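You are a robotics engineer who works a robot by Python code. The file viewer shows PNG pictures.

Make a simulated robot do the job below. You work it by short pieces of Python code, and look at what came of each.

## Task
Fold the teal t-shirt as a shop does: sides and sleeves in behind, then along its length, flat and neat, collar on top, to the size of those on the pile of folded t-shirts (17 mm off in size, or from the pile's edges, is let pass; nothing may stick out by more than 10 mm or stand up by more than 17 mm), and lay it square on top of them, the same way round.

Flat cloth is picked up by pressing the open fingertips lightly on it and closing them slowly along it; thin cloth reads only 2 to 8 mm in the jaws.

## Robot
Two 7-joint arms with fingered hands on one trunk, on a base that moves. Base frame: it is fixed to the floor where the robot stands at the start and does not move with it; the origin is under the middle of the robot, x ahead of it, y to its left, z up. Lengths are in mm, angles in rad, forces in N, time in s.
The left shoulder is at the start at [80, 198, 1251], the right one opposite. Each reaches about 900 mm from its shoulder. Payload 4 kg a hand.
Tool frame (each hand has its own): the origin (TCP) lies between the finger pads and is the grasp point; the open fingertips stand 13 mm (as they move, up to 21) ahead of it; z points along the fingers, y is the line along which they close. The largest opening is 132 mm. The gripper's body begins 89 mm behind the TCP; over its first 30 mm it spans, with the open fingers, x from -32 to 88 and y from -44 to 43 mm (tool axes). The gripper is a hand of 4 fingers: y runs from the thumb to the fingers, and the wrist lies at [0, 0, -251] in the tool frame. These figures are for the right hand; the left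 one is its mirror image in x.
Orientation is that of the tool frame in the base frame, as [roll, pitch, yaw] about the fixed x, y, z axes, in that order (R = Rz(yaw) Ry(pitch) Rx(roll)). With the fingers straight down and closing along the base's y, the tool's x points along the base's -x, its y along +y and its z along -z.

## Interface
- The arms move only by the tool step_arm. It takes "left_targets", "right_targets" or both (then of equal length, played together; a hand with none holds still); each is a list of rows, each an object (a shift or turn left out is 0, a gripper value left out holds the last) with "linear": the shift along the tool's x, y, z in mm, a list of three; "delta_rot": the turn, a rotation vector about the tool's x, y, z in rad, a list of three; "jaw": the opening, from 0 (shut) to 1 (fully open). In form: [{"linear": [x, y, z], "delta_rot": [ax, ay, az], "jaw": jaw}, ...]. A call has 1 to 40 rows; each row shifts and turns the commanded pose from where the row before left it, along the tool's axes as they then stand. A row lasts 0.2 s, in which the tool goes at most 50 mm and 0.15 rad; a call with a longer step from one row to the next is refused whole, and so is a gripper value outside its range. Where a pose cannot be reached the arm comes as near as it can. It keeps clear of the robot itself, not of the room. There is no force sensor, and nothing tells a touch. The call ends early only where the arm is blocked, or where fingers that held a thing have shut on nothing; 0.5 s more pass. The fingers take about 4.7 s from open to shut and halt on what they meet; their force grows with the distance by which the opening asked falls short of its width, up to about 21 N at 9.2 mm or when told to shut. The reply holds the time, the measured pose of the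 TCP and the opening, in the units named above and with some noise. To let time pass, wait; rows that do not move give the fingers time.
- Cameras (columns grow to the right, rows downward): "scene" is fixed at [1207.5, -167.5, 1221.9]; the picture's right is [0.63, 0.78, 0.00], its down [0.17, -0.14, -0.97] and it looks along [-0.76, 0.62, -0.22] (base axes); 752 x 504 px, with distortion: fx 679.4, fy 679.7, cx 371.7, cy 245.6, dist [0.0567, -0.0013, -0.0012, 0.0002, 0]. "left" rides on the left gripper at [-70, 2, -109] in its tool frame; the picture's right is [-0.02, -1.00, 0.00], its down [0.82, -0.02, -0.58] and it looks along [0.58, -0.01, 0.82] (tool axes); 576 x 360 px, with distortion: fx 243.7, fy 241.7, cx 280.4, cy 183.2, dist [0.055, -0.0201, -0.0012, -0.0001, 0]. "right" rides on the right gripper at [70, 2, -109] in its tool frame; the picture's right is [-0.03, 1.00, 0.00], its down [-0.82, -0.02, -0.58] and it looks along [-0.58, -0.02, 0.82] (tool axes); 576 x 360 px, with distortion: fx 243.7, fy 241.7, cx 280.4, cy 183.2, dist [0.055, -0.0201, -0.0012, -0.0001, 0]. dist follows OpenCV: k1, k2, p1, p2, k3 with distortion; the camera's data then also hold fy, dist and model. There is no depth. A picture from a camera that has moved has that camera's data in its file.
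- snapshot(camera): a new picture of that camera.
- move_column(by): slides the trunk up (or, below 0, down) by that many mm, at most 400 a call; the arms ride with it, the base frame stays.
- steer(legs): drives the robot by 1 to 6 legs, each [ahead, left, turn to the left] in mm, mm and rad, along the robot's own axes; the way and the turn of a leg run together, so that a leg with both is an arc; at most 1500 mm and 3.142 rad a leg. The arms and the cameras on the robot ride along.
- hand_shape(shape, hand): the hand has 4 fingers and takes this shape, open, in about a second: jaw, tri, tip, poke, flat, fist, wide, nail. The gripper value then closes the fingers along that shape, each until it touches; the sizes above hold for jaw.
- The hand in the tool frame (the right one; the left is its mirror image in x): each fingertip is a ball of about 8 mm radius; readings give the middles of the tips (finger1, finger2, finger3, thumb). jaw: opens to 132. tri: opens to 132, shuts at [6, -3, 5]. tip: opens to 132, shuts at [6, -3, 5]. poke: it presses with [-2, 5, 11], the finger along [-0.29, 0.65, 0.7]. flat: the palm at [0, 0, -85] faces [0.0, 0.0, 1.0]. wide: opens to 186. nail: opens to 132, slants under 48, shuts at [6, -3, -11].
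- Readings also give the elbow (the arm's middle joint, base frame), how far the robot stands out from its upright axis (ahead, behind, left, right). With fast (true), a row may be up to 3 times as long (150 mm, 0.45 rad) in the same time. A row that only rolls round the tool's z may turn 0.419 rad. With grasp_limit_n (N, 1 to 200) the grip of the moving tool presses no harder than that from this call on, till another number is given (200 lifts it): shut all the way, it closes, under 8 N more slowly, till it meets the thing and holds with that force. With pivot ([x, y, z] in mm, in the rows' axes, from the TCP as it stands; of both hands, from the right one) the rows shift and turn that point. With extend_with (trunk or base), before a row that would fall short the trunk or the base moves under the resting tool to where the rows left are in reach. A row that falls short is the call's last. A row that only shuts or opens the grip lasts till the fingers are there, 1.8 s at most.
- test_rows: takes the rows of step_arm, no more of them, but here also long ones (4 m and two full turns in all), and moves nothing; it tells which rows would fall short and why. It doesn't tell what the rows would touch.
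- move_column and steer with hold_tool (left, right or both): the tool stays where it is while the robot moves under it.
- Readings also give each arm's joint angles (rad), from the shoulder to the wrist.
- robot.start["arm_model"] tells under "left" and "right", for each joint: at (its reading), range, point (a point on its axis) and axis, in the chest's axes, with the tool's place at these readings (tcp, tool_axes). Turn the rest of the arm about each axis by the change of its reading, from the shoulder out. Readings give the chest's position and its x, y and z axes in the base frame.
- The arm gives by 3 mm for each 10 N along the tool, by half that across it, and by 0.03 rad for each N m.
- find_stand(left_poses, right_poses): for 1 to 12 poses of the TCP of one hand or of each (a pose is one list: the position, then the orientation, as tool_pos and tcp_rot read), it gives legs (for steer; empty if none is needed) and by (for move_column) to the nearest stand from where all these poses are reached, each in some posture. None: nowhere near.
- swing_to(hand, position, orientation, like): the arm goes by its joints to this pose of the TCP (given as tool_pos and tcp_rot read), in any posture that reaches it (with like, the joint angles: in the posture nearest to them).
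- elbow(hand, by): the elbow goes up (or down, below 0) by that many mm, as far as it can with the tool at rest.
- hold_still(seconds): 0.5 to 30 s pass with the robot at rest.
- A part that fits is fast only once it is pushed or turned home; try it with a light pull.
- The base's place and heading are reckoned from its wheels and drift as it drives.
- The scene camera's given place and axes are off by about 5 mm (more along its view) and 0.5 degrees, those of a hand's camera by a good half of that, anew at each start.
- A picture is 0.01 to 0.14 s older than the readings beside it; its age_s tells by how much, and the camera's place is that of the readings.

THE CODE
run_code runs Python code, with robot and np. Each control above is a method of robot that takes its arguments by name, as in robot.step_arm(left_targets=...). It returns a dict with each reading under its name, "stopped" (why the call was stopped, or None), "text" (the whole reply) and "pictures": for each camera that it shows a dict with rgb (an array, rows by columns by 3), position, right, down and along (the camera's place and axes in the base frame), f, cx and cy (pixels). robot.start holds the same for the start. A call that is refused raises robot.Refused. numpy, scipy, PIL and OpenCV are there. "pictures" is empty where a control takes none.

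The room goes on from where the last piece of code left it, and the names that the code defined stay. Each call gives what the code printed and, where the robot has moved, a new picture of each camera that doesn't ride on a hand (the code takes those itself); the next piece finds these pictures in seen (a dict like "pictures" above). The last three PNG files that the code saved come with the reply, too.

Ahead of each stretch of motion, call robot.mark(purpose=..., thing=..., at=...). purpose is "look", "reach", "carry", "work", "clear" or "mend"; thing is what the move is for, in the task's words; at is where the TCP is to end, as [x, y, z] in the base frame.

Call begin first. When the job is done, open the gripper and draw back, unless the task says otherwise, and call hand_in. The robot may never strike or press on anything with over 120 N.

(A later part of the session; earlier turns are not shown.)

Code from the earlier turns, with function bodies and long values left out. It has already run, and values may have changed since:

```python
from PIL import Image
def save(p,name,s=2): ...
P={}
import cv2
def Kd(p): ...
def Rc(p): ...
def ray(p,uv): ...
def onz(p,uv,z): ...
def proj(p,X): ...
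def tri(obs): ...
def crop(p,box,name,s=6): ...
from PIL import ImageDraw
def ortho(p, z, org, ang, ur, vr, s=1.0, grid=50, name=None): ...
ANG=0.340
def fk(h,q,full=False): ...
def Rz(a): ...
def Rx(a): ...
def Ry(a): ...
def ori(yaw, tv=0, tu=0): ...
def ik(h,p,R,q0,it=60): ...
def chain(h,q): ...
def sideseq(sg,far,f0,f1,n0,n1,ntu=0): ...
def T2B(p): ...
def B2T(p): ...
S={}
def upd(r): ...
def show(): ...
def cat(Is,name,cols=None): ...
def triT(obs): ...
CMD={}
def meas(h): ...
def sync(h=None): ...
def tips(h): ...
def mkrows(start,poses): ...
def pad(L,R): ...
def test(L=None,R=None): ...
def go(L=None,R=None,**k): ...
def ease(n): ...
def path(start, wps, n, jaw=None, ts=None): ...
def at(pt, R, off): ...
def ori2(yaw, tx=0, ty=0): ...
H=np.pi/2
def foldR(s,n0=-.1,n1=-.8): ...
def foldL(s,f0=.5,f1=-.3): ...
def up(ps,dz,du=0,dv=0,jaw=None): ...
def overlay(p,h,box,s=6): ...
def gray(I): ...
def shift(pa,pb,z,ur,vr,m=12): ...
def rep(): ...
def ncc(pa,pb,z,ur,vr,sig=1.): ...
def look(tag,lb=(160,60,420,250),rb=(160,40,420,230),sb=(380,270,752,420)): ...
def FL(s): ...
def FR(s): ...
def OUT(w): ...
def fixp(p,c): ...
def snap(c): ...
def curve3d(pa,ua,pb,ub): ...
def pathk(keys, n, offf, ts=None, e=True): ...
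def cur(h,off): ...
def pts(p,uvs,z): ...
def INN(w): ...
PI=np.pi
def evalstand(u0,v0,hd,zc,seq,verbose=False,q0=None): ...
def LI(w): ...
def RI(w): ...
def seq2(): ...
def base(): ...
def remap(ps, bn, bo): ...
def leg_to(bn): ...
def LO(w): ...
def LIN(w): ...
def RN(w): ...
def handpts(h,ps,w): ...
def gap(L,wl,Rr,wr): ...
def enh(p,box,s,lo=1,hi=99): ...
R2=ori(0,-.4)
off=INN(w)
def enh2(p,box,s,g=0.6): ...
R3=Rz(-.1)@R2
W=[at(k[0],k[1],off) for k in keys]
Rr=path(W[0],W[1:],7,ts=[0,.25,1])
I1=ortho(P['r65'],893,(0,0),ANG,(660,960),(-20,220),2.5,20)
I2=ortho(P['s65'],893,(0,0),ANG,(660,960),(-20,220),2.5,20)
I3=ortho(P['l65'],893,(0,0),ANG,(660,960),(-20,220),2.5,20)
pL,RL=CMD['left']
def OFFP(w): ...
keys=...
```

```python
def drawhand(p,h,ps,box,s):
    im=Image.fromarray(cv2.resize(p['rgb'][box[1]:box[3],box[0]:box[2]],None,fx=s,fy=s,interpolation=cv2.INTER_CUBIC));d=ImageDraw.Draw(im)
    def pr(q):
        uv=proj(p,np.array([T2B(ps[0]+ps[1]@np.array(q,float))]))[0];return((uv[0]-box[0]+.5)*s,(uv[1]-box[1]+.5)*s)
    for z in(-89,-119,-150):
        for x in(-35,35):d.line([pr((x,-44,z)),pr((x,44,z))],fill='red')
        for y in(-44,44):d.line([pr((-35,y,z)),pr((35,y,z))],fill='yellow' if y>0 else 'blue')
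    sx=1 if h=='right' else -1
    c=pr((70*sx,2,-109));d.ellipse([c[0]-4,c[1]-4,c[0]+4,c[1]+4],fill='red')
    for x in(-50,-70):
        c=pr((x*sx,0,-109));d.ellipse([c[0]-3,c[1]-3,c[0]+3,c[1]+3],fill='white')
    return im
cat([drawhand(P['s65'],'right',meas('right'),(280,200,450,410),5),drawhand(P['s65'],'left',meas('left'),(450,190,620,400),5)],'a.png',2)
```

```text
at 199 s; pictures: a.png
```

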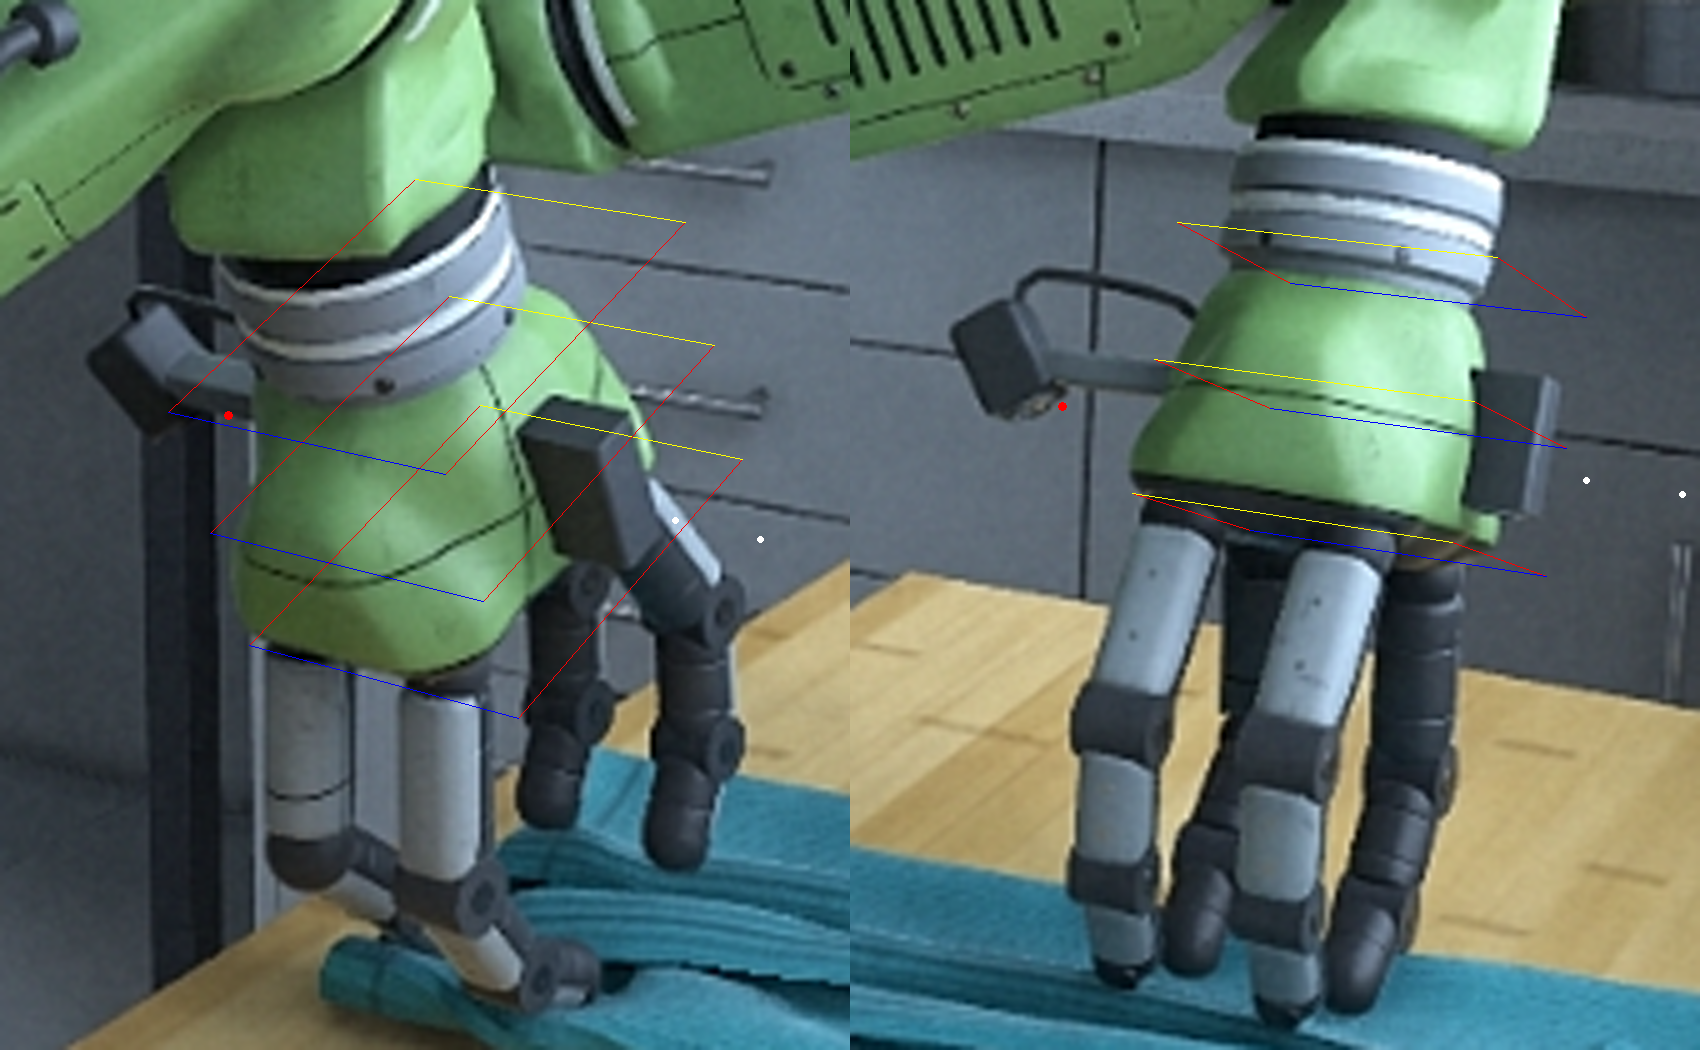

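```python
_hp=handpts
def handpts(h,ps,w):
    Q,r=_hp(h,ps,w);sx=1 if h=='right' else -1
    B=np.array([[-38*sx,0,z] for z in(-102,-115,-128)]+[[80*sx,2,-120]],float)@ps[1].T+ps[0]
    return np.vstack([Q,B]),np.r_[r,[14,14,14,20]]
for yaw in(-2*PI+.2,-2*PI+.05):
  for u in(812,820,828):
    for tu in(0,.08):
        Rb=ori(yaw,-.13,tu)
        print(round(yaw+2*PI,2),u,tu,[gap(at((u,v,z),Rb,INN(55)),55,CMD['right'],30) for v,z in((52,935),(52,902),(82,902))])
```

```text
0.2 812 0 [np.float64(-1.4), np.float64(-10.4), np.float64(9.1)]
0.2 812 0.08 [np.float64(4.2), np.float64(-3.8), np.float64(15.8)]
0.2 820 0 [np.float64(3.4), np.float64(-3.8), np.float64(13.5)]
0.2 820 0.08 [np.float64(10.2), np.float64(3.7), np.float64(21.1)]
0.2 828 0 [np.float64(9.4), np.float64(3.5), np.float64(19.0)]
0.2 828 0.08 [np.float64(16.9), np.float64(11.3), np.float64(27.1)]
0.05 812 0 [np.float64(5.2), np.float64(-3.0), np.float64(10.1)]
0.05 812 0.08 [np.float64(10.5), np.float64(3.3), np.float64(19.1)]
0.05 820 0 [np.float64(11.1), np.float64(3.1), np.float64(17.6)]
0.05 820 0.08 [np.float64(17.5), np.float64(10.3), np.float64(26.6)]
0.05 828 0 [np.float64(16.9), np.float64(10.0), np.float64(25.3)]
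0.05 828 0.08 [np.float64(24.0), np.float64(17.6), np.float64(33.2)]
at 199 s; pictures: none, as the robot has not moved
```

```python
Rb=ori(-2*PI+.05,-.13,.04);w=55
keys=[(pL,RL,27),(pL+[0,0,22],RL,27),((870,142,972),ori(-PI-1.25,.2),40),((850,110,965),ori(-PI-2.5,0),52),(at((823,53,928),Rb,INN(w))[0],Rb,w)]
L=pathk(keys,30,lambda w:(0,0,0),ts=[0,.1,.42,.75,1])
r=robot.test_rows(**pad(L,None));print(r['text'][:200])
print(min(gap(r,r[2],CMD['right'],30) for r in L))
if r['text'].startswith('every'):
    robot.mark(purpose='mend',thing='teal t-shirt (open the pleat in the right flap)',at=list(T2B(L[-1][0])))
    go(L,None);rep()
    look('66',(120,0,460,340),(120,0,460,340),(325,300,752,504))
```

```text
left hand would fall short: row 27, 28, 29, 30 (row 27: joint 6, 7 at its end (1 is at the shoulder); short by 4.0 mm and 0.052 rad; another posture of the arm reaches the last pose; with extend_with 
14.8
at 199 s; pictures: scene
```

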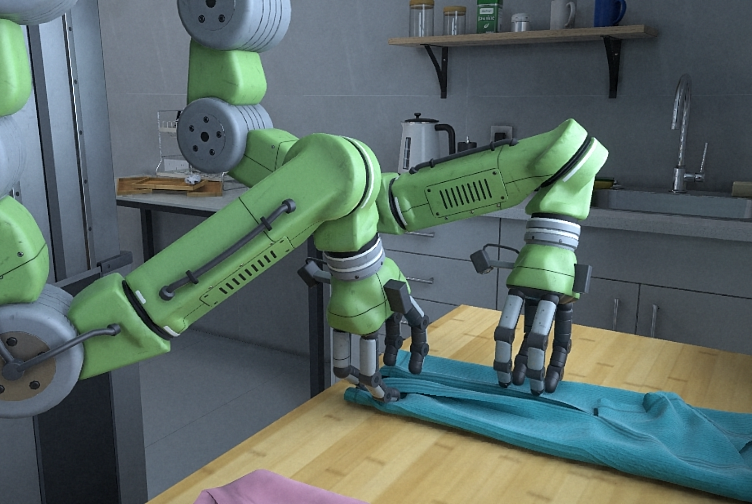

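```python
def plan(yaw,tv,tu,u):
    Rb=ori(-2*PI+yaw,tv,tu);w=55
    keys=[(pL,RL,27),(pL+[0,0,22],RL,27),((870,142,972),ori(-PI-1.2,.2),40),((855,110,965),ori(-PI-2.4,0),52),(at((u+1,54,928),Rb,INN(w))[0],Rb,w)]
    L=pathk(keys,28,lambda w:(0,0,0),ts=[0,.1,.42,.75,1])
    L2=[at(q,Rb,INN(w))+(w,) for q in((u,54,903),(u-3,70,903),(u-6,86,903))]
    r=robot.test_rows(**pad(L+L2,None));print(yaw,tv,tu,u,r['text'][:110].replace('\n',' '),min(gap(r,r[2],CMD['right'],30) for r in L+L2))
    return L,Rb
for a in((.2,-.13,.03,829),(.15,-.1,0,827),(.2,-.08,.04,824),(.2,-.13,0,832)):plan(*a)
```

```text
0.2 -0.13 0.03 829 left hand would fall short: row 29, 30, 31 (row 29: joint 6, 7 at its end (1 is at the shoulder); short by 9.0 7.8
0.15 -0.1 0 827 left hand would fall short: row 27, 28, 29, 30, 31 (row 27: joint 6, 7 at its end (1 is at the shoulder); shor 7.0
0.2 -0.08 0.04 824 left hand would fall short: row 29, 30, 31 (row 29: joint 6, 7 at its end (1 is at the shoulder); short by 17. 6.7
0.2 -0.13 0 832 left hand would fall short: row 29, 30, 31 (row 29: joint 6, 7 at its end (1 is at the shoulder); short by 9.0 7.8
at 199 s; pictures: scene
```

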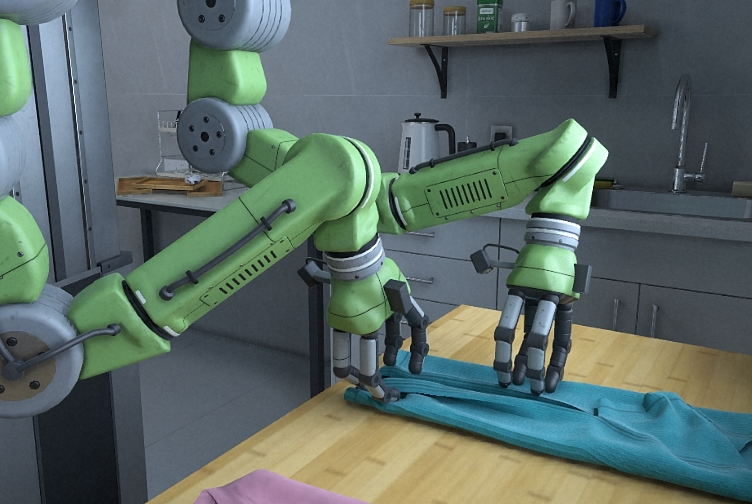

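```python
print([j['range'] for j in robot.start['arm_model']['left']['joints']] if 'joints' in robot.start['arm_model']['left'] else robot.start['arm_model']['left'])
res=[]
for yaw in np.arange(-PI-.2,-2*PI+.3,-.3):
  for tv in(-.3,-.15,0,.15,.3):
    for tu in(-.15,0,.15,.3):
      for w in(0,25,55):
        R=ori(yaw,tv,tu);T=np.array([[x,s*(w/2+8),5] for x in(-18,18) for s in(-1,1)]);Tw=T@R.T
        for k in range(4):
            D=Tw-Tw[k]
            # the other tips: high, or at most as low and in the groove
            if not all(j==k or D[j,2]>8 or (D[j,2]>-2 and -14<D[j,1]-.2*D[j,0]<5) for j in range(4)):continue
            for u in range(785,850,5):
                v=50+(u-794)*.2
                if min(gap(at((u,v+dv,z),R,T[k]),w,CMD['right'],30) for dv,z in((0,902),(0,925),(28,902)))>=7:
                    res.append((u,round(yaw,2),tv,tu,w,k,np.round(D[:,2]).tolist()));break
res.sort(key=lambda r:r[0])
for r in res[:25]:print(r)
```

```text
{'at': [0.55257, -0.03857, 1.67237, 0.42132, 1.26275, -2.82639, 2.2808], 'range': [[-1.8675, 1.8675], [-1.15192, 2.16421], [-0.45379, 1.65806], [0.03491, 2.56563], [-2.86234, 2.86234], [-2.86234, 2.86234], [-3.00197, 3.00197]], 'point': [[76.0, 195.5, 100.7], [76.3, 195.7, 0.7], [71.3, 192.5, -167.2], [211.9, 279.2, -120.1], [299.7, 333.4, -106.2], [455.7, 429.6, -9.0], [456.1, 429.8, -79.0]], 'axis': [[-0.003, -0.0015, 1.0], [0.5249, -0.8512, 0.0003], [0.5249, -0.8512, 0.0003], [0.5249, -0.8512, 0.0003], [-0.7519, -0.4638, -0.4686], [-0.5675, -0.6582, 0.4947], [-0.0056, -0.0035, 1.0]], 'slides': [False, False, False, False, False, False, False], 'tcp': [457.1, 430.5, -260.3], 'tool_axes': [[-1.0, 0.0005, -0.0056], [0.0005, 1.0, 0.0035], [0.0056, 0.0035, -1.0]]}
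(810, np.float64(-5.14), 0.3, 0, 55, 1, [9.0, 0.0, 18.0, 10.0])
(815, np.float64(-3.64), -0.3, 0.3, 55, 3, [23.0, 14.0, 9.0, 0.0])
(815, np.float64(-4.54), -0.3, 0, 55, 3, [14.0, 10.0, 4.0, 0.0])
(815, np.float64(-4.54), 0.3, -0.15, 55, 1, [6.0, 0.0, 18.0, 11.0])
(815, np.float64(-4.84), -0.3, 0, 25, 3, [9.0, 11.0, -2.0, 0.0])
(820, np.float64(-3.64), -0.3, 0.15, 55, 3, [23.0, 10.0, 14.0, 0.0])
(820, np.float64(-4.24), -0.3, 0, 55, 3, [19.0, 9.0, 10.0, 0.0])
(820, np.float64(-4.24), -0.3, 0.15, 0, 3, [12.0, 12.0, 0.0, 0.0])
(820, np.float64(-4.24), 0.3, -0.15, 0, 1, [-0.0, 0.0, 12.0, 12.0])
(820, np.float64(-4.54), -0.3, 0, 25, 3, [13.0, 10.0, 2.0, 0.0])
(820, np.float64(-4.54), -0.3, 0.15, 0, 3, [10.0, 11.0, -1.0, 0.0])
(820, np.float64(-4.84), 0.3, -0.15, 55, 1, [13.0, 0.0, 23.0, 10.0])
(820, np.float64(-4.84), 0.3, 0, 25, 1, [2.0, 0.0, 12.0, 11.0])
(820, np.float64(-4.84), 0.3, 0.15, 0, 1, [-2.0, 0.0, 10.0, 11.0])
(820, np.float64(-5.14), 0.3, 0.15, 0, 1, [-0.0, 0.0, 12.0, 12.0])
(820, np.float64(-5.44), 0.15, 0.3, 0, 1, [-2.0, 0.0, 9.0, 11.0])
(820, np.float64(-5.44), 0.3, 0.3, 0, 1, [-0.0, 0.0, 14.0, 15.0])
(820, np.float64(-5.74), 0.3, 0.15, 55, 1, [13.0, 0.0, 23.0, 10.0])
(825, np.float64(-4.24), -0.15, 0.3, 0, 2, [10.0, 13.0, 0.0, 3.0])
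(825, np.float64(-4.54), -0.3, -0.15, 55, 3, [23.0, 10.0, 14.0, 0.0])
(825, np.float64(-4.54), -0.3, 0, 0, 3, [11.0, 10.0, 1.0, 0.0])
(825, np.float64(-4.54), -0.3, 0.3, 0, 2, [12.0, 16.0, 0.0, 4.0])
(825, np.float64(-4.54), 0.3, -0.15, 25, 1, [4.0, 0.0, 15.0, 11.0])
(825, np.float64(-4.54), 0.3, 0, 0, 1, [-1.0, 0.0, 10.0, 10.0])
(825, np.float64(-4.84), -0.3, 0.3, 0, 2, [9.0, 14.0, 0.0, 5.0])
at 199 s; pictures: none, as the robot has not moved
```

```python
import io,contextlib
def plan(u,yaw,tv,tu,w,k):
    R=ori(yaw,tv,tu);T=np.array([[x,s*(w/2+8),5] for x in(-18,18) for s in(-1,1)]);v=50+(u-794)*.2
    pe=at((u,v,930),R,T[k])[0]
    keys=[(pL,RL,27),(pL+[0,0,22],RL,27),((pL+pe)/2+[15,0,45],ori((yaw-PI)/2,(tv+.35)/2,tu/2),(27+w)/2),(pe,R,w)]
    L=pathk(keys,22,lambda w:(0,0,0),ts=[0,.14,.57,1])
    L2=[at(q,R,T[k])+(w,) for q in((u,v,902),(u-3,v+15,902),(u-6,v+30,902))]
    r=robot.test_rows(**pad(L+L2,None));print(u,yaw,tv,tu,w,k,r['text'][:90].replace('\n',' '),min(gap(r,r[2],CMD['right'],30) for r in L+L2),np.round((T-T[k])@R.T).tolist())
    return L,R,T[k]
for r in res[:25]:
    if r[2]<0:plan(*r[:6])
```

```text
815 -3.64 -0.3 0.3 55 3 every row is in reach left fingertips at the last pose, as now bent (base frame): [[703.0, 4.7 [[2.0, 76.0, 23.0], [-30.0, 14.0, 14.0], [32.0, 63.0, 9.0], [0.0, 0.0, 0.0]]
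815 -4.54 -0.3 0 55 3 left hand would fall short: row 21, 22, 23 (row 21: the arm would meet the other arm; shor 3.6 [[64.0, 46.0, 14.0], [-6.0, 34.0, 10.0], [70.0, 12.0, 4.0], [0.0, 0.0, 0.0]]
815 -4.84 -0.3 0 25 3 left hand would fall short: row 20, 21, 22, 23 (row 20: the arm would meet the other arm;  6.3 [[45.0, 29.0, 9.0], [5.0, 34.0, 11.0], [41.0, -5.0, -2.0], [0.0, 0.0, 0.0]]
820 -3.64 -0.3 0.15 55 3 every row is in reach left fingertips at the last pose, as now bent (base frame): [[706.0, 5.2 [[2.0, 76.0, 23.0], [-31.0, 15.0, 10.0], [34.0, 61.0, 14.0], [0.0, 0.0, 0.0]]
820 -4.24 -0.3 0 55 3 left hand would fall short: row 22, 23 (row 22: the arm would meet the other arm; short by 1.2 [[47.0, 61.0, 19.0], [-16.0, 31.0, 9.0], [63.0, 31.0, 10.0], [0.0, 0.0, 0.0]]
820 -4.24 -0.3 0.15 0 3 left hand would fall short: row 21, 22, 23 (row 21: the arm would meet the other arm; shor 1.9 [[-2.0, 37.0, 12.0], [-16.0, 30.0, 12.0], [14.0, 8.0, 0.0], [0.0, 0.0, 0.0]]
820 -4.54 -0.3 0 25 3 left hand would fall short: row 21, 22, 23 (row 21: the arm would meet the other arm; shor 2.0 [[34.0, 41.0, 13.0], [-6.0, 34.0, 10.0], [40.0, 7.0, 2.0], [0.0, 0.0, 0.0]]
820 -4.54 -0.3 0.15 0 3 left hand would fall short: row 22, 23 (row 22: the arm would meet the other arm; short by 3.7 [[9.0, 37.0, 10.0], [-6.0, 34.0, 11.0], [16.0, 3.0, -1.0], [0.0, 0.0, 0.0]]
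825 -4.24 -0.15 0.3 0 2 every row is in reach left fingertips at the last pose, as now bent (base frame): [[699.0, 1.5 [[-16.0, 31.0, 10.0], [-29.0, 23.0, 13.0], [0.0, 0.0, 0.0], [-14.0, -8.0, 3.0]]
825 -4.54 -0.3 -0.15 55 3 left hand would fall short: row 20, 21, 22, 23 (row 20: the arm would meet the other arm;  7.7 [[63.0, 43.0, 23.0], [-6.0, 34.0, 10.0], [69.0, 9.0, 14.0], [0.0, 0.0, 0.0]]
825 -4.54 -0.3 0 0 3 left hand would fall short: row 21, 22, 23 (row 21: the arm would meet the other arm; shor 1.6 [[10.0, 37.0, 11.0], [-6.0, 34.0, 10.0], [16.0, 3.0, 1.0], [0.0, 0.0, 0.0]]
825 -4.54 -0.3 0.3 0 2 left hand would fall short: row 23 (row 23: the arm would meet the other arm; short by 26. 2.4 [[-6.0, 33.0, 12.0], [-21.0, 29.0, 16.0], [0.0, 0.0, 0.0], [-15.0, -4.0, 4.0]]
825 -4.84 -0.3 0.3 0 2 every row is in reach left fingertips at the last pose, as now bent (base frame): [[709.0, 9.7 [[4.0, 35.0, 9.0], [-11.0, 35.0, 14.0], [0.0, 0.0, 0.0], [-15.0, 1.0, 5.0]]
at 199 s; pictures: scene
```

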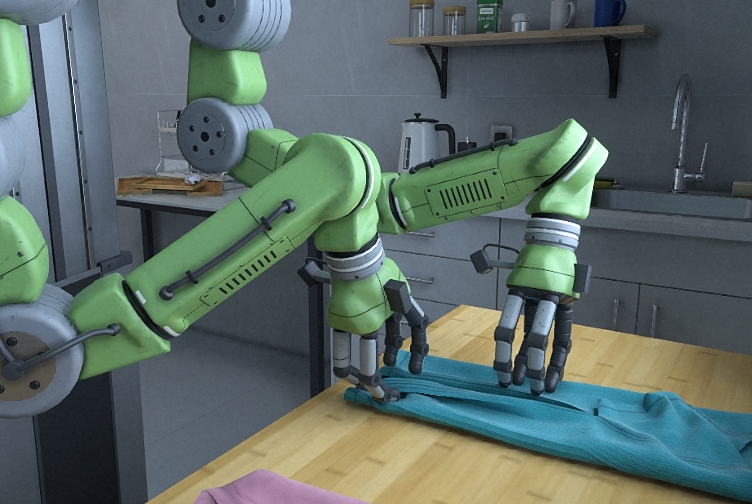

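```python
L,Rb,Tb=plan(825,-4.84,-.3,.3,0,2)
robot.mark(purpose='mend',thing='teal t-shirt (open the pleat in the right flap)',at=list(T2B(L[-1][0])))
go(L,None);rep()
look('66',(120,0,460,340),(120,0,460,340),(325,300,752,504))
```

```text
825 -4.84 -0.3 0.3 0 2 every row is in reach left fingertips at the last pose, as now bent (base frame): [[709.0, 9.7 [[4.0, 35.0, 9.0], [-11.0, 35.0, 14.0], [0.0, 0.0, 0.0], [-15.0, 1.0, 5.0]]
left [820.6  72.3 942. ] err [-0.5 -0.   0.3] rot err [2. 3. 2.] w 0.0
left [[-17.5, 4.9, 4.8], [17.8, 6.0, 4.0], [18.4, -6.6, 4.0], [-17.7, -7.4, 4.8]] 
 [[816.6  90.6 943.7]
 [811.6  56.6 935.7]
 [823.4  55.6 931.5]
 [828.3  90.4 939.8]]
right [[18.0, 23.3, 4.8], [-18.1, 22.9, 4.9], [-18.3, -23.1, 5.1], [18.0, -23.2, 5.3]] 
 [[717.8  90.1 916.8]
 [753.7  86.1 916.5]
 [749.6  44.  898.4]
 [713.5  47.6 898.2]]
at 205 s; pictures: scene, a.png, b.png, c.png
```

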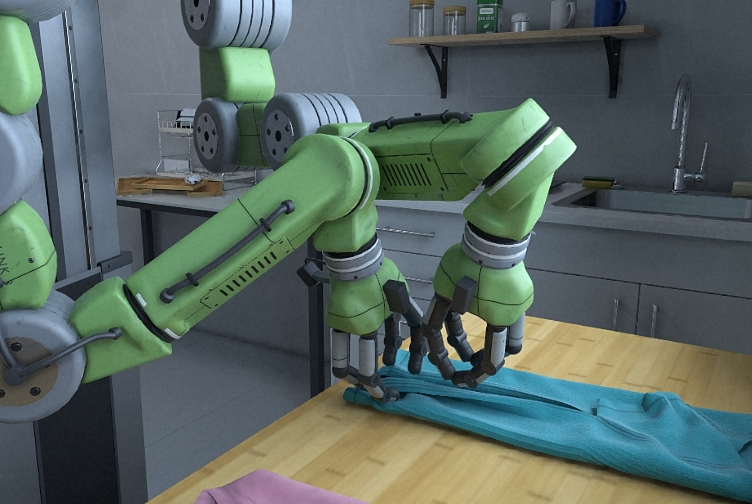

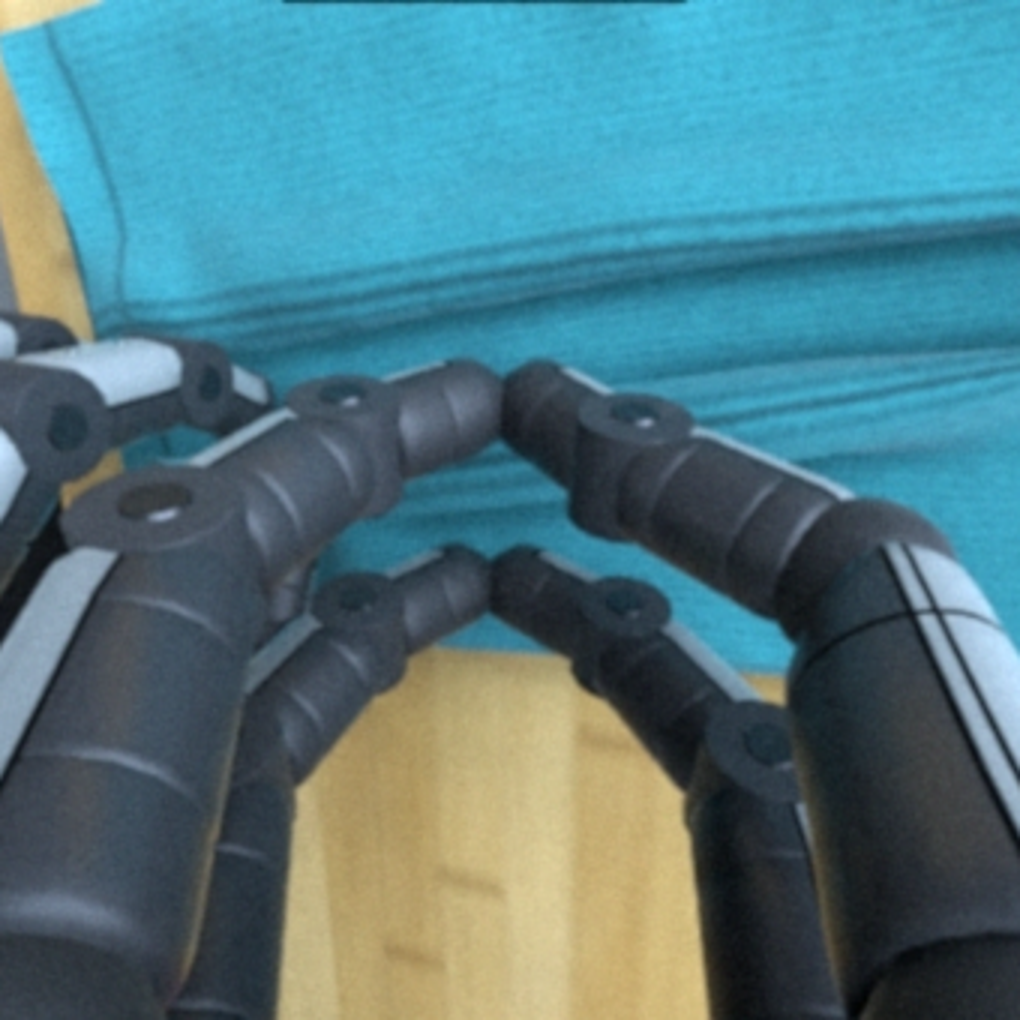

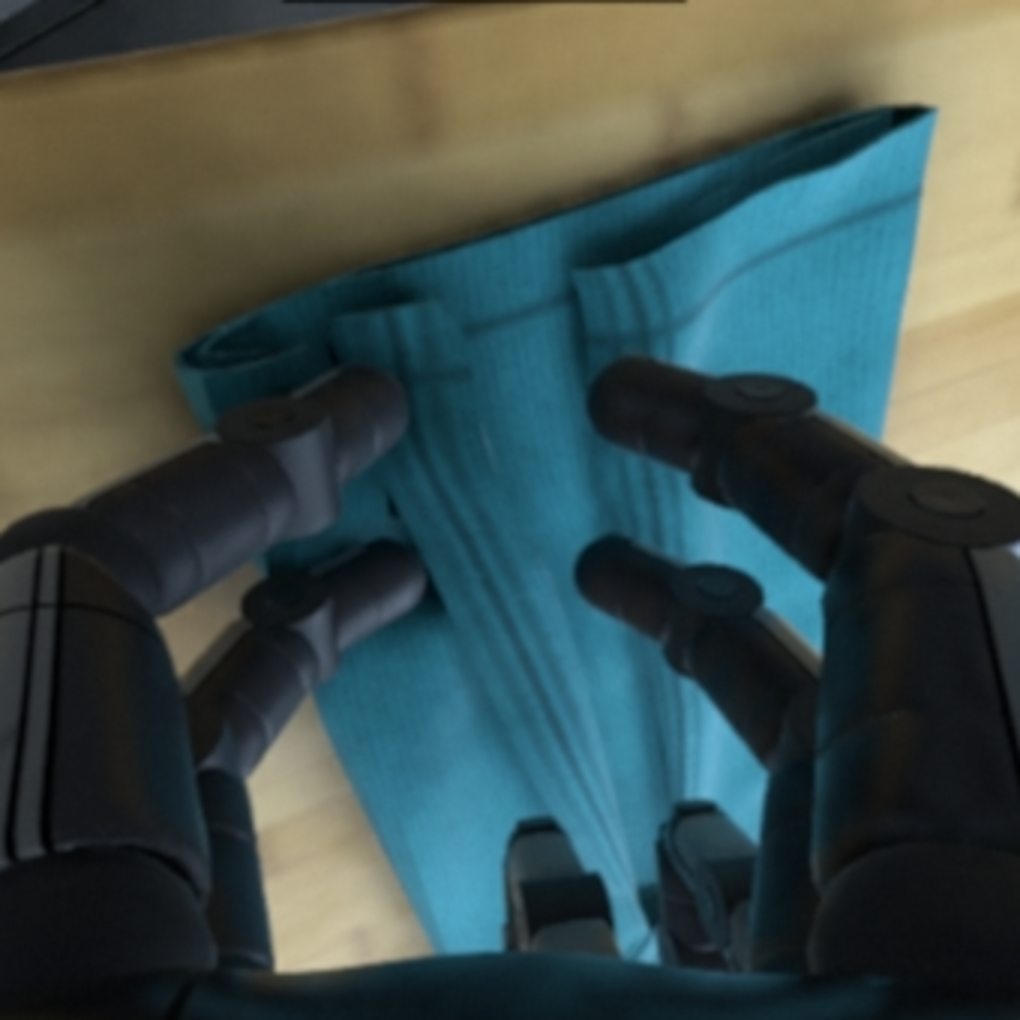

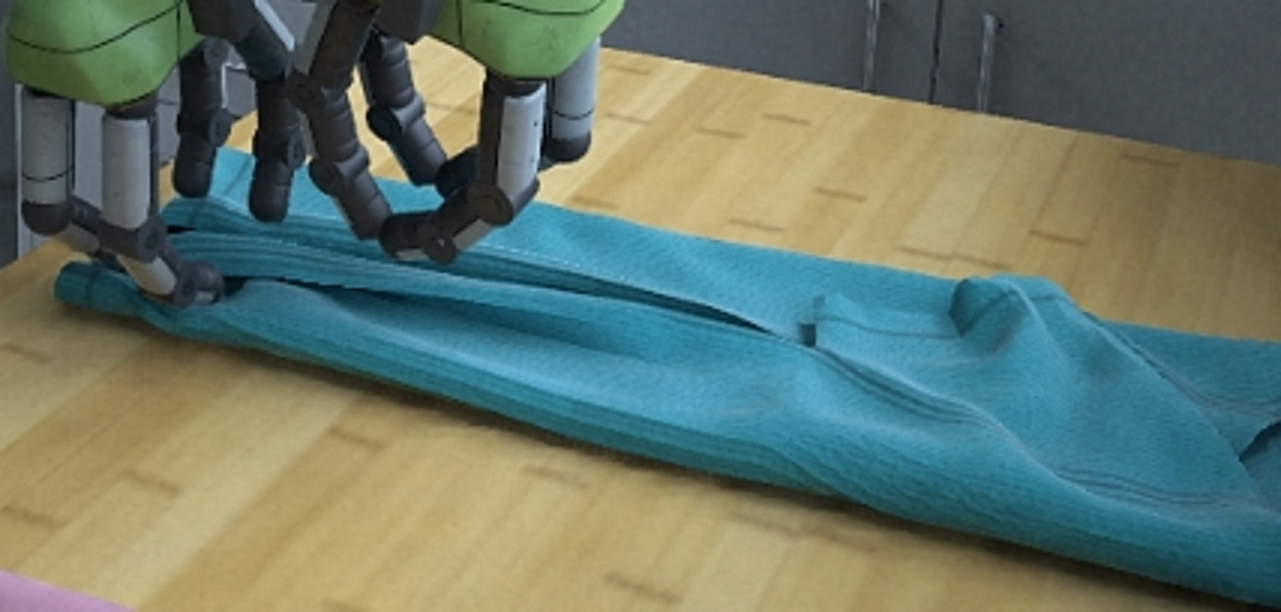

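```python
Tb=np.array([18,-6.5,4.])
keys=[cur('left',Tb),(824,55,910),(823,58,904),(818,72,903.5),(812,88,903.5)]
W=[at(q,Rb,Tb) for q in keys]
L=path(W[0],W[1:],12,ts=[0,.25,.4,.68,1])
Rr=path(CMD['right'],[up(CMD['right'],-1.5)[:2]],2)+[up(CMD['right'],-1.5)]*10
print([gap(r,0,CMD['right'],30) for r in L])
r=robot.test_rows(**pad(L,Rr));print(r['text'][:200])
if r['text'].startswith('every'):
    robot.mark(purpose='mend',thing='teal t-shirt (open the pleat in the right flap)',at=list(T2B(L[-1][0])))
    go(L,Rr);rep()
    look('67',(0,0,576,360),(120,0,460,340),(325,300,752,504))
```

```text
[np.float64(10.8), np.float64(13.0), np.float64(15.7), np.float64(17.8), np.float64(19.1), np.float64(17.2), np.float64(14.0), np.float64(11.5), np.float64(10.1), np.float64(9.4), np.float64(9.4), np.float64(9.4)]
every row is in reach
left fingertips at the last pose, as now bent (base frame): [[718.0, 385.0, 915.0], [724.0, 350.0, 907.0], [735.0, 354.0, 903.0], [729.0, 388.0, 912.0]]
right fingertips at the l
left [808.3 104.4 914.3] err [-0.9  0.1  0.5] rot err [2. 3. 4.] w 0.0
right [733.3  65.  911.5] err [ 0.4 -0.6  3.2] rot err [-2.  2.  1.] w 30.3
left [[-17.9, 3.4, 4.8], [18.5, 4.3, 5.2], [17.4, -4.5, 4.9], [-17.8, -4.5, 4.1]] 
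 [[805.8 123.  915.7]
 [800.5  88.3 906.2]
 [809.   89.  903.9]
 [813.4 122.5 913.7]]
right [[18.0, 23.3, 4.8], [-18.1, 22.9, 4.9], [-18.6, -22.2, 6.7], [18.0, -23.2, 5.3]] 
 [[717.8  90.  916.1]
 [753.6  86.1 915.8]
 [750.   45.3 896.7]
 [713.5  47.5 897.7]]
at 208 s; pictures: scene, a.png, b.png, c.png
```

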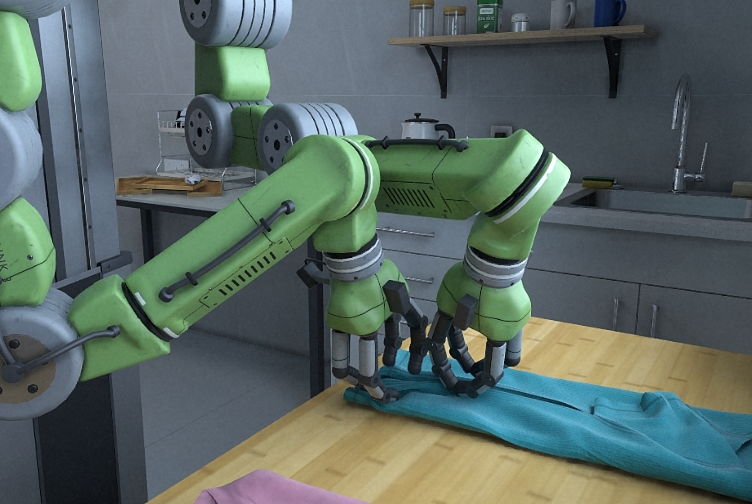

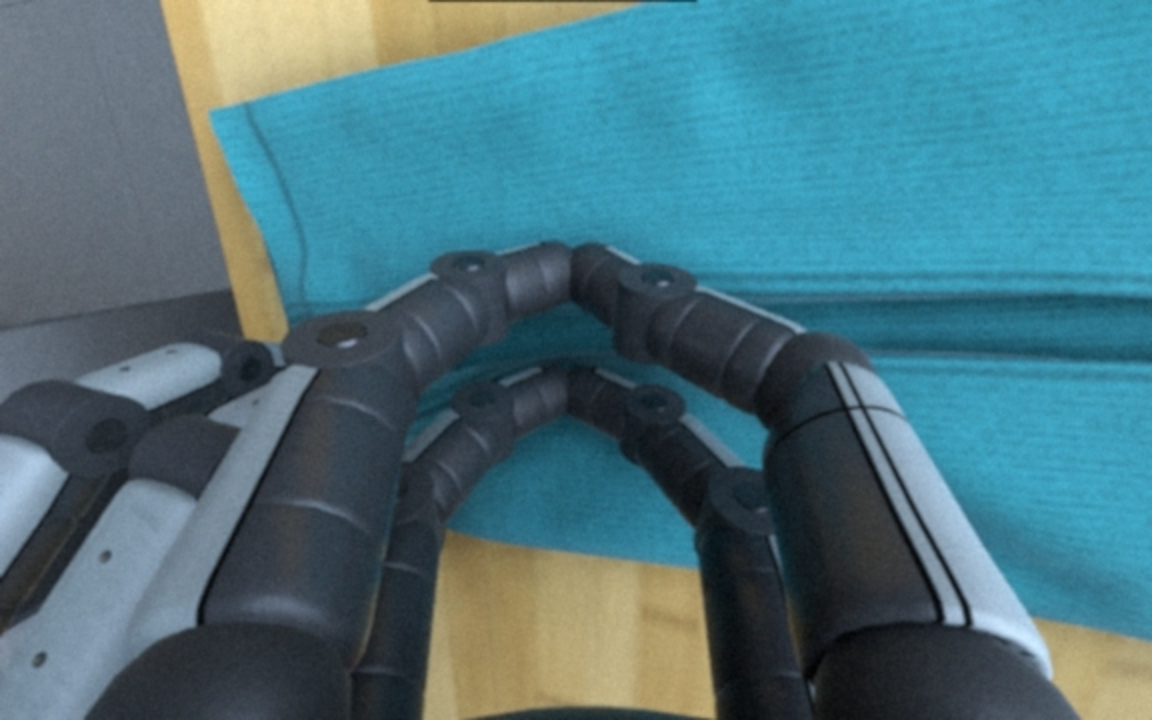

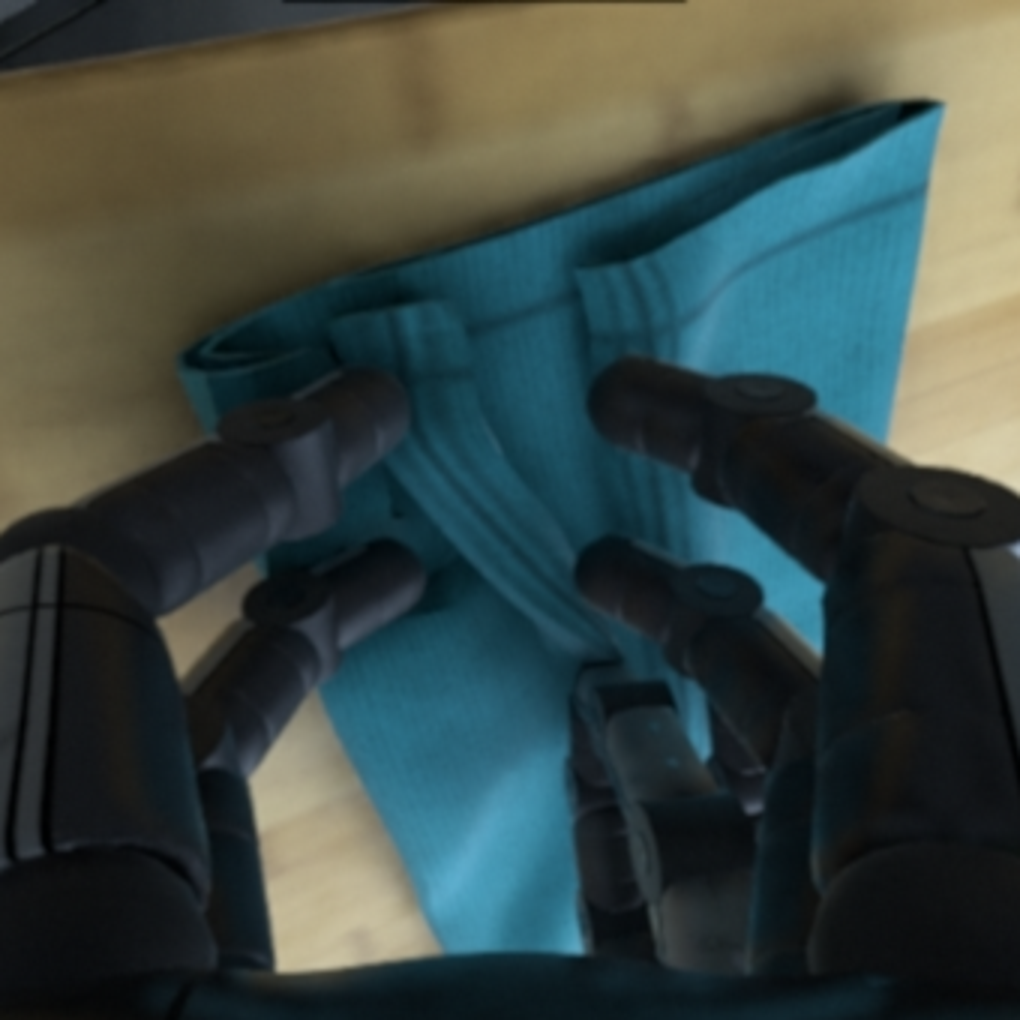

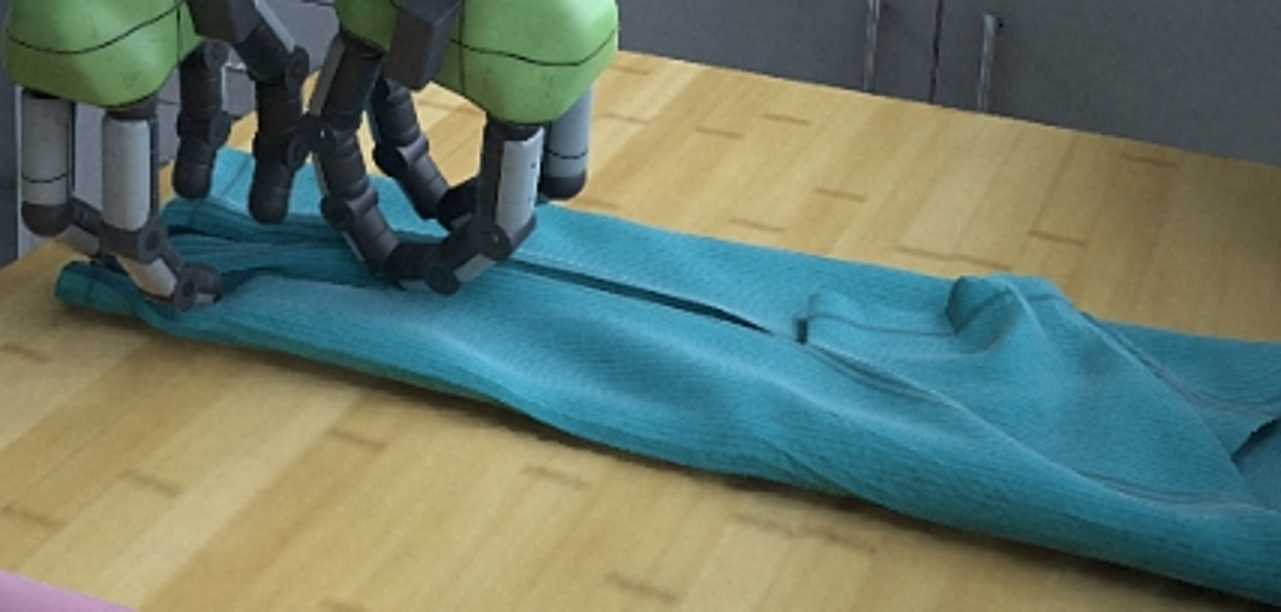

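```python
Rr=path(CMD['right'],[up(CMD['right'],10)[:2],up(CMD['right'],22,-3,-8)[:2]],4)
robot.mark(purpose='mend',thing='teal t-shirt (free the pleat at the hem)',at=list(T2B(Rr[-1][0])))
go(None,Rr)
look('68',(0,0,576,360),(140,40,400,300),(325,330,560,450))
I1=ortho(P['r68'],893,(0,0),ANG,(660,900),(-20,220),3,20)
I3=ortho(P['l68'],893,(0,0),ANG,(660,900),(-20,220),3,20)
cat([I1,I3],'a.png',2)
```

```text
right [730.6  57.3 930.7] err [ 0.7 -0.2  0.4] rot err [-0.  2.  1.] w 29.6
at 209 s; pictures: scene, b.png, c.png, a.png
```

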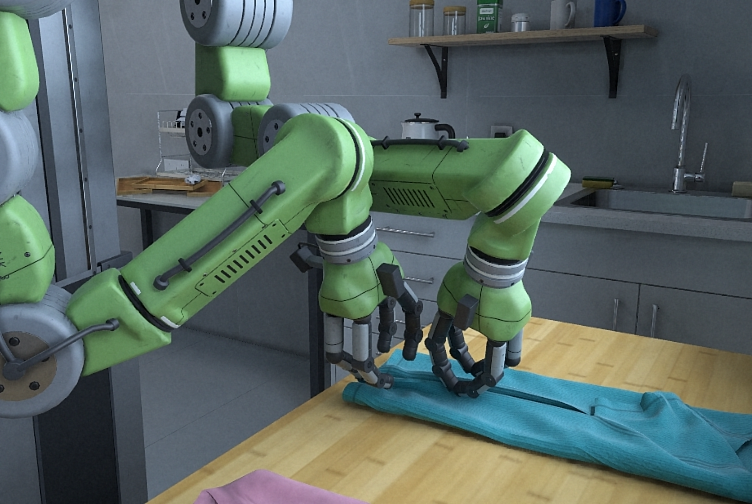

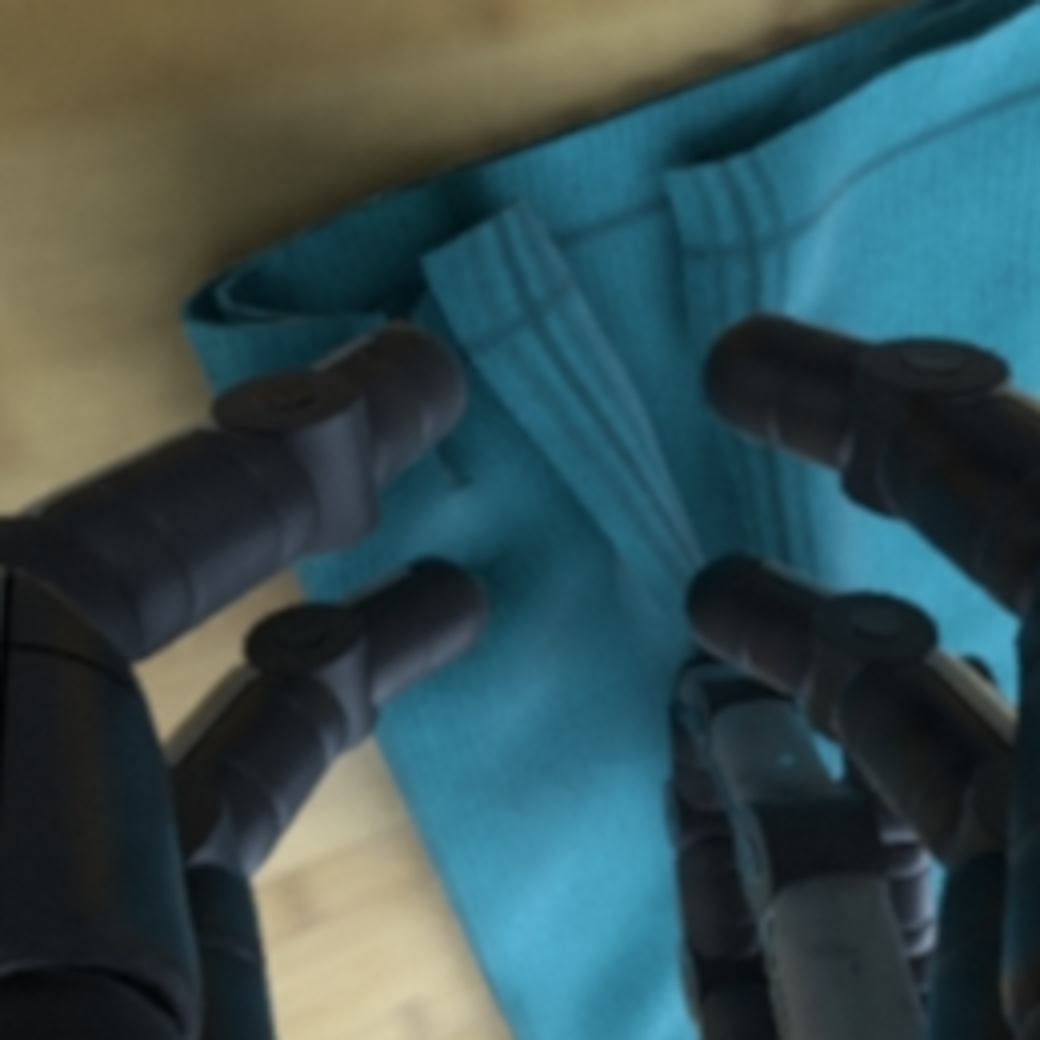

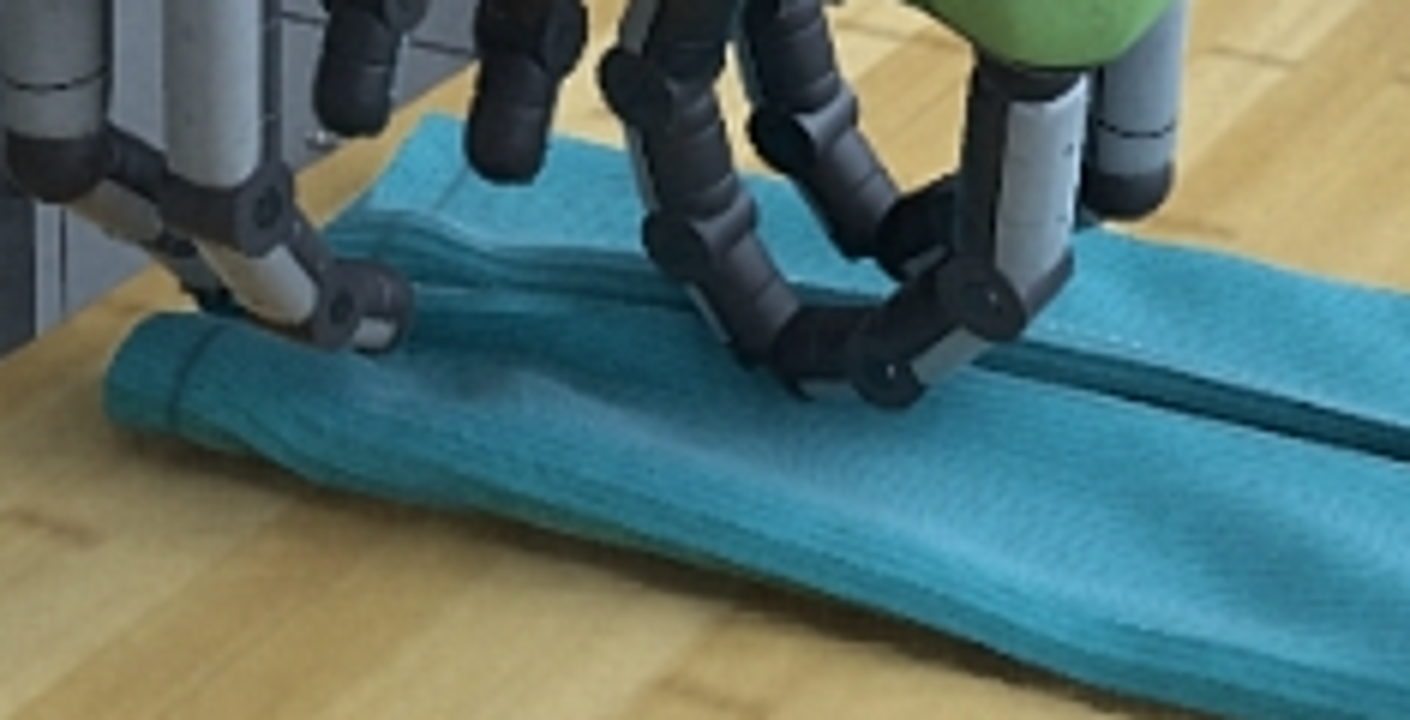

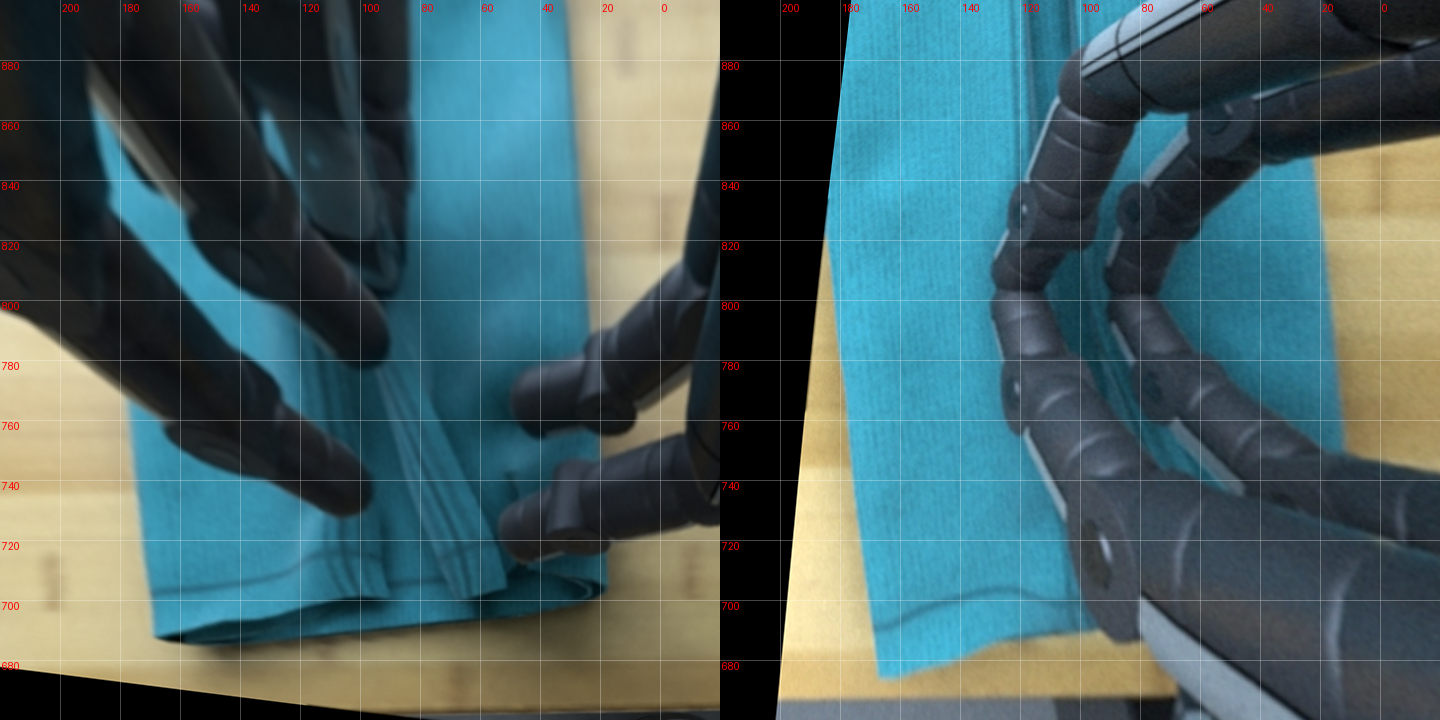

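```python
pL,RL=CMD['left']
RLp=ori(-3*H,.35);wl=50
T=np.array([[x,s*(wl/2+8),5] for x in(-18,18) for s in(-1,1)]);print(np.round(T@RLp.T))
XL=np.array([-18,0,5.]);print(RLp@XL)
pe=at((748,151,895.3),RLp,XL)[0]
keys=[(pL,RL,0),(pL+[0,4,20],RL,0),((795,140,950),ori(-4.78,.1,.1),30),(pe+[2,3,22],RLp,wl),(pe,RLp,wl)]
L=pathk(keys,18,lambda w:(0,0,0),ts=[0,.14,.48,.8,1])
print([gap(r,r[2],CMD['right'],30) for r in L])
r=robot.test_rows(**pad(L,None));print(r['text'][:200])
print(gap(L[-1],wl,at((728,46,899.5),R3,off),30))
```

```text
[[ 33.  15. -11.]
 [-33.  15. -11.]
 [ 33. -19.   1.]
 [-33. -19.   1.]]
[ -0.   15.2 -10.9]
[np.float64(6.9), np.float64(6.6), np.float64(6.3), np.float64(4.2), np.float64(0.3), np.float64(0.8), np.float64(8.5), np.float64(16.4), np.float64(18.7), np.float64(17.4), np.float64(17.4), np.float64(15.7), np.float64(17.1), np.float64(18.1), np.float64(19.2), np.float64(20.4), np.float64(21.6), np.float64(22.8)]
every row is in reach
left fingertips at the last pose, as now bent (base frame): [[651.0, 391.0, 896.0], [662.0, 359.0, 908.0], [671.0, 362.0, 908.0], [659.0, 394.0, 896.0]]
8.3
at 209 s; pictures: scene
```

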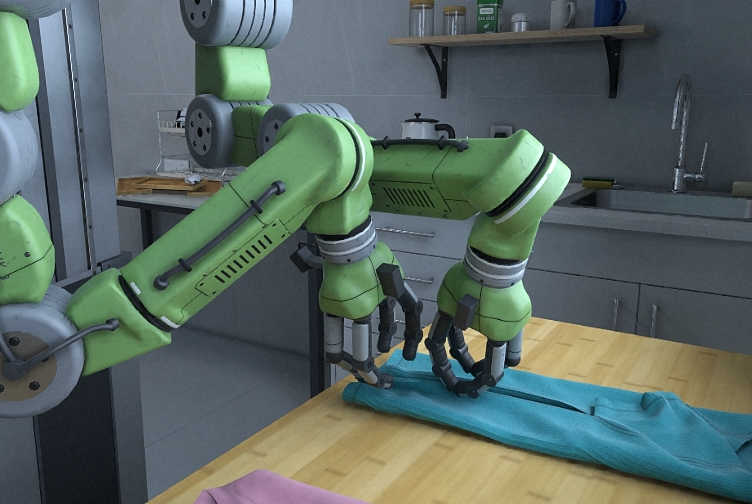

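```python
keys=[(pL,RL,0),(pL+[2,5,18],RL,0),((808,140,945),ori(-4.8,0,.16),6),((778,150,940),ori(-4.74,.25,.05),32),(pe+[2,3,18],RLp,wl),(pe,RLp,wl)]
L=pathk(keys,20,lambda w:(0,0,0),ts=[0,.13,.37,.6,.82,1])
print(min(gap(r,r[2],CMD['right'],30) for r in L))
robot.mark(purpose='mend',thing='teal t-shirt (pin the left flap)',at=list(T2B(L[-1][0])))
go(L,None);rep()
look('69',(0,0,576,360),(140,40,400,300),(325,330,560,450))
I1=ortho(P['r69'],893,(0,0),ANG,(660,960),(-20,220),3,20)
I3=ortho(P['l69'],893,(0,0),ANG,(660,960),(-20,220),3,20)
cat([I1,I3],'a.png',2)
```

```text
4.8
left [747.4 136.7 908.6] err [-0.6  0.9  2.4] rot err [3. 1. 1.] w 49.2
left [[-18.6, 32.9, 5.0], [17.8, 31.7, 5.7], [18.7, -32.4, 4.5], [-18.2, -32.7, 4.7]] 
 [[714.4 152.4 897.6]
 [715.7 118.  909.3]
 [779.8 117.6 910.7]
 [780.  152.2 897.9]]
right [[18.0, 23.3, 4.8], [-18.1, 22.9, 4.9], [-18.6, -22.2, 6.7], [18.0, -23.2, 5.3]] 
 [[714.5  82.7 935.4]
 [750.4  78.8 935.2]
 [746.9  38.1 916. ]
 [710.3  40.3 916.9]]
at 214 s; pictures: scene, b.png, c.png, a.png
```

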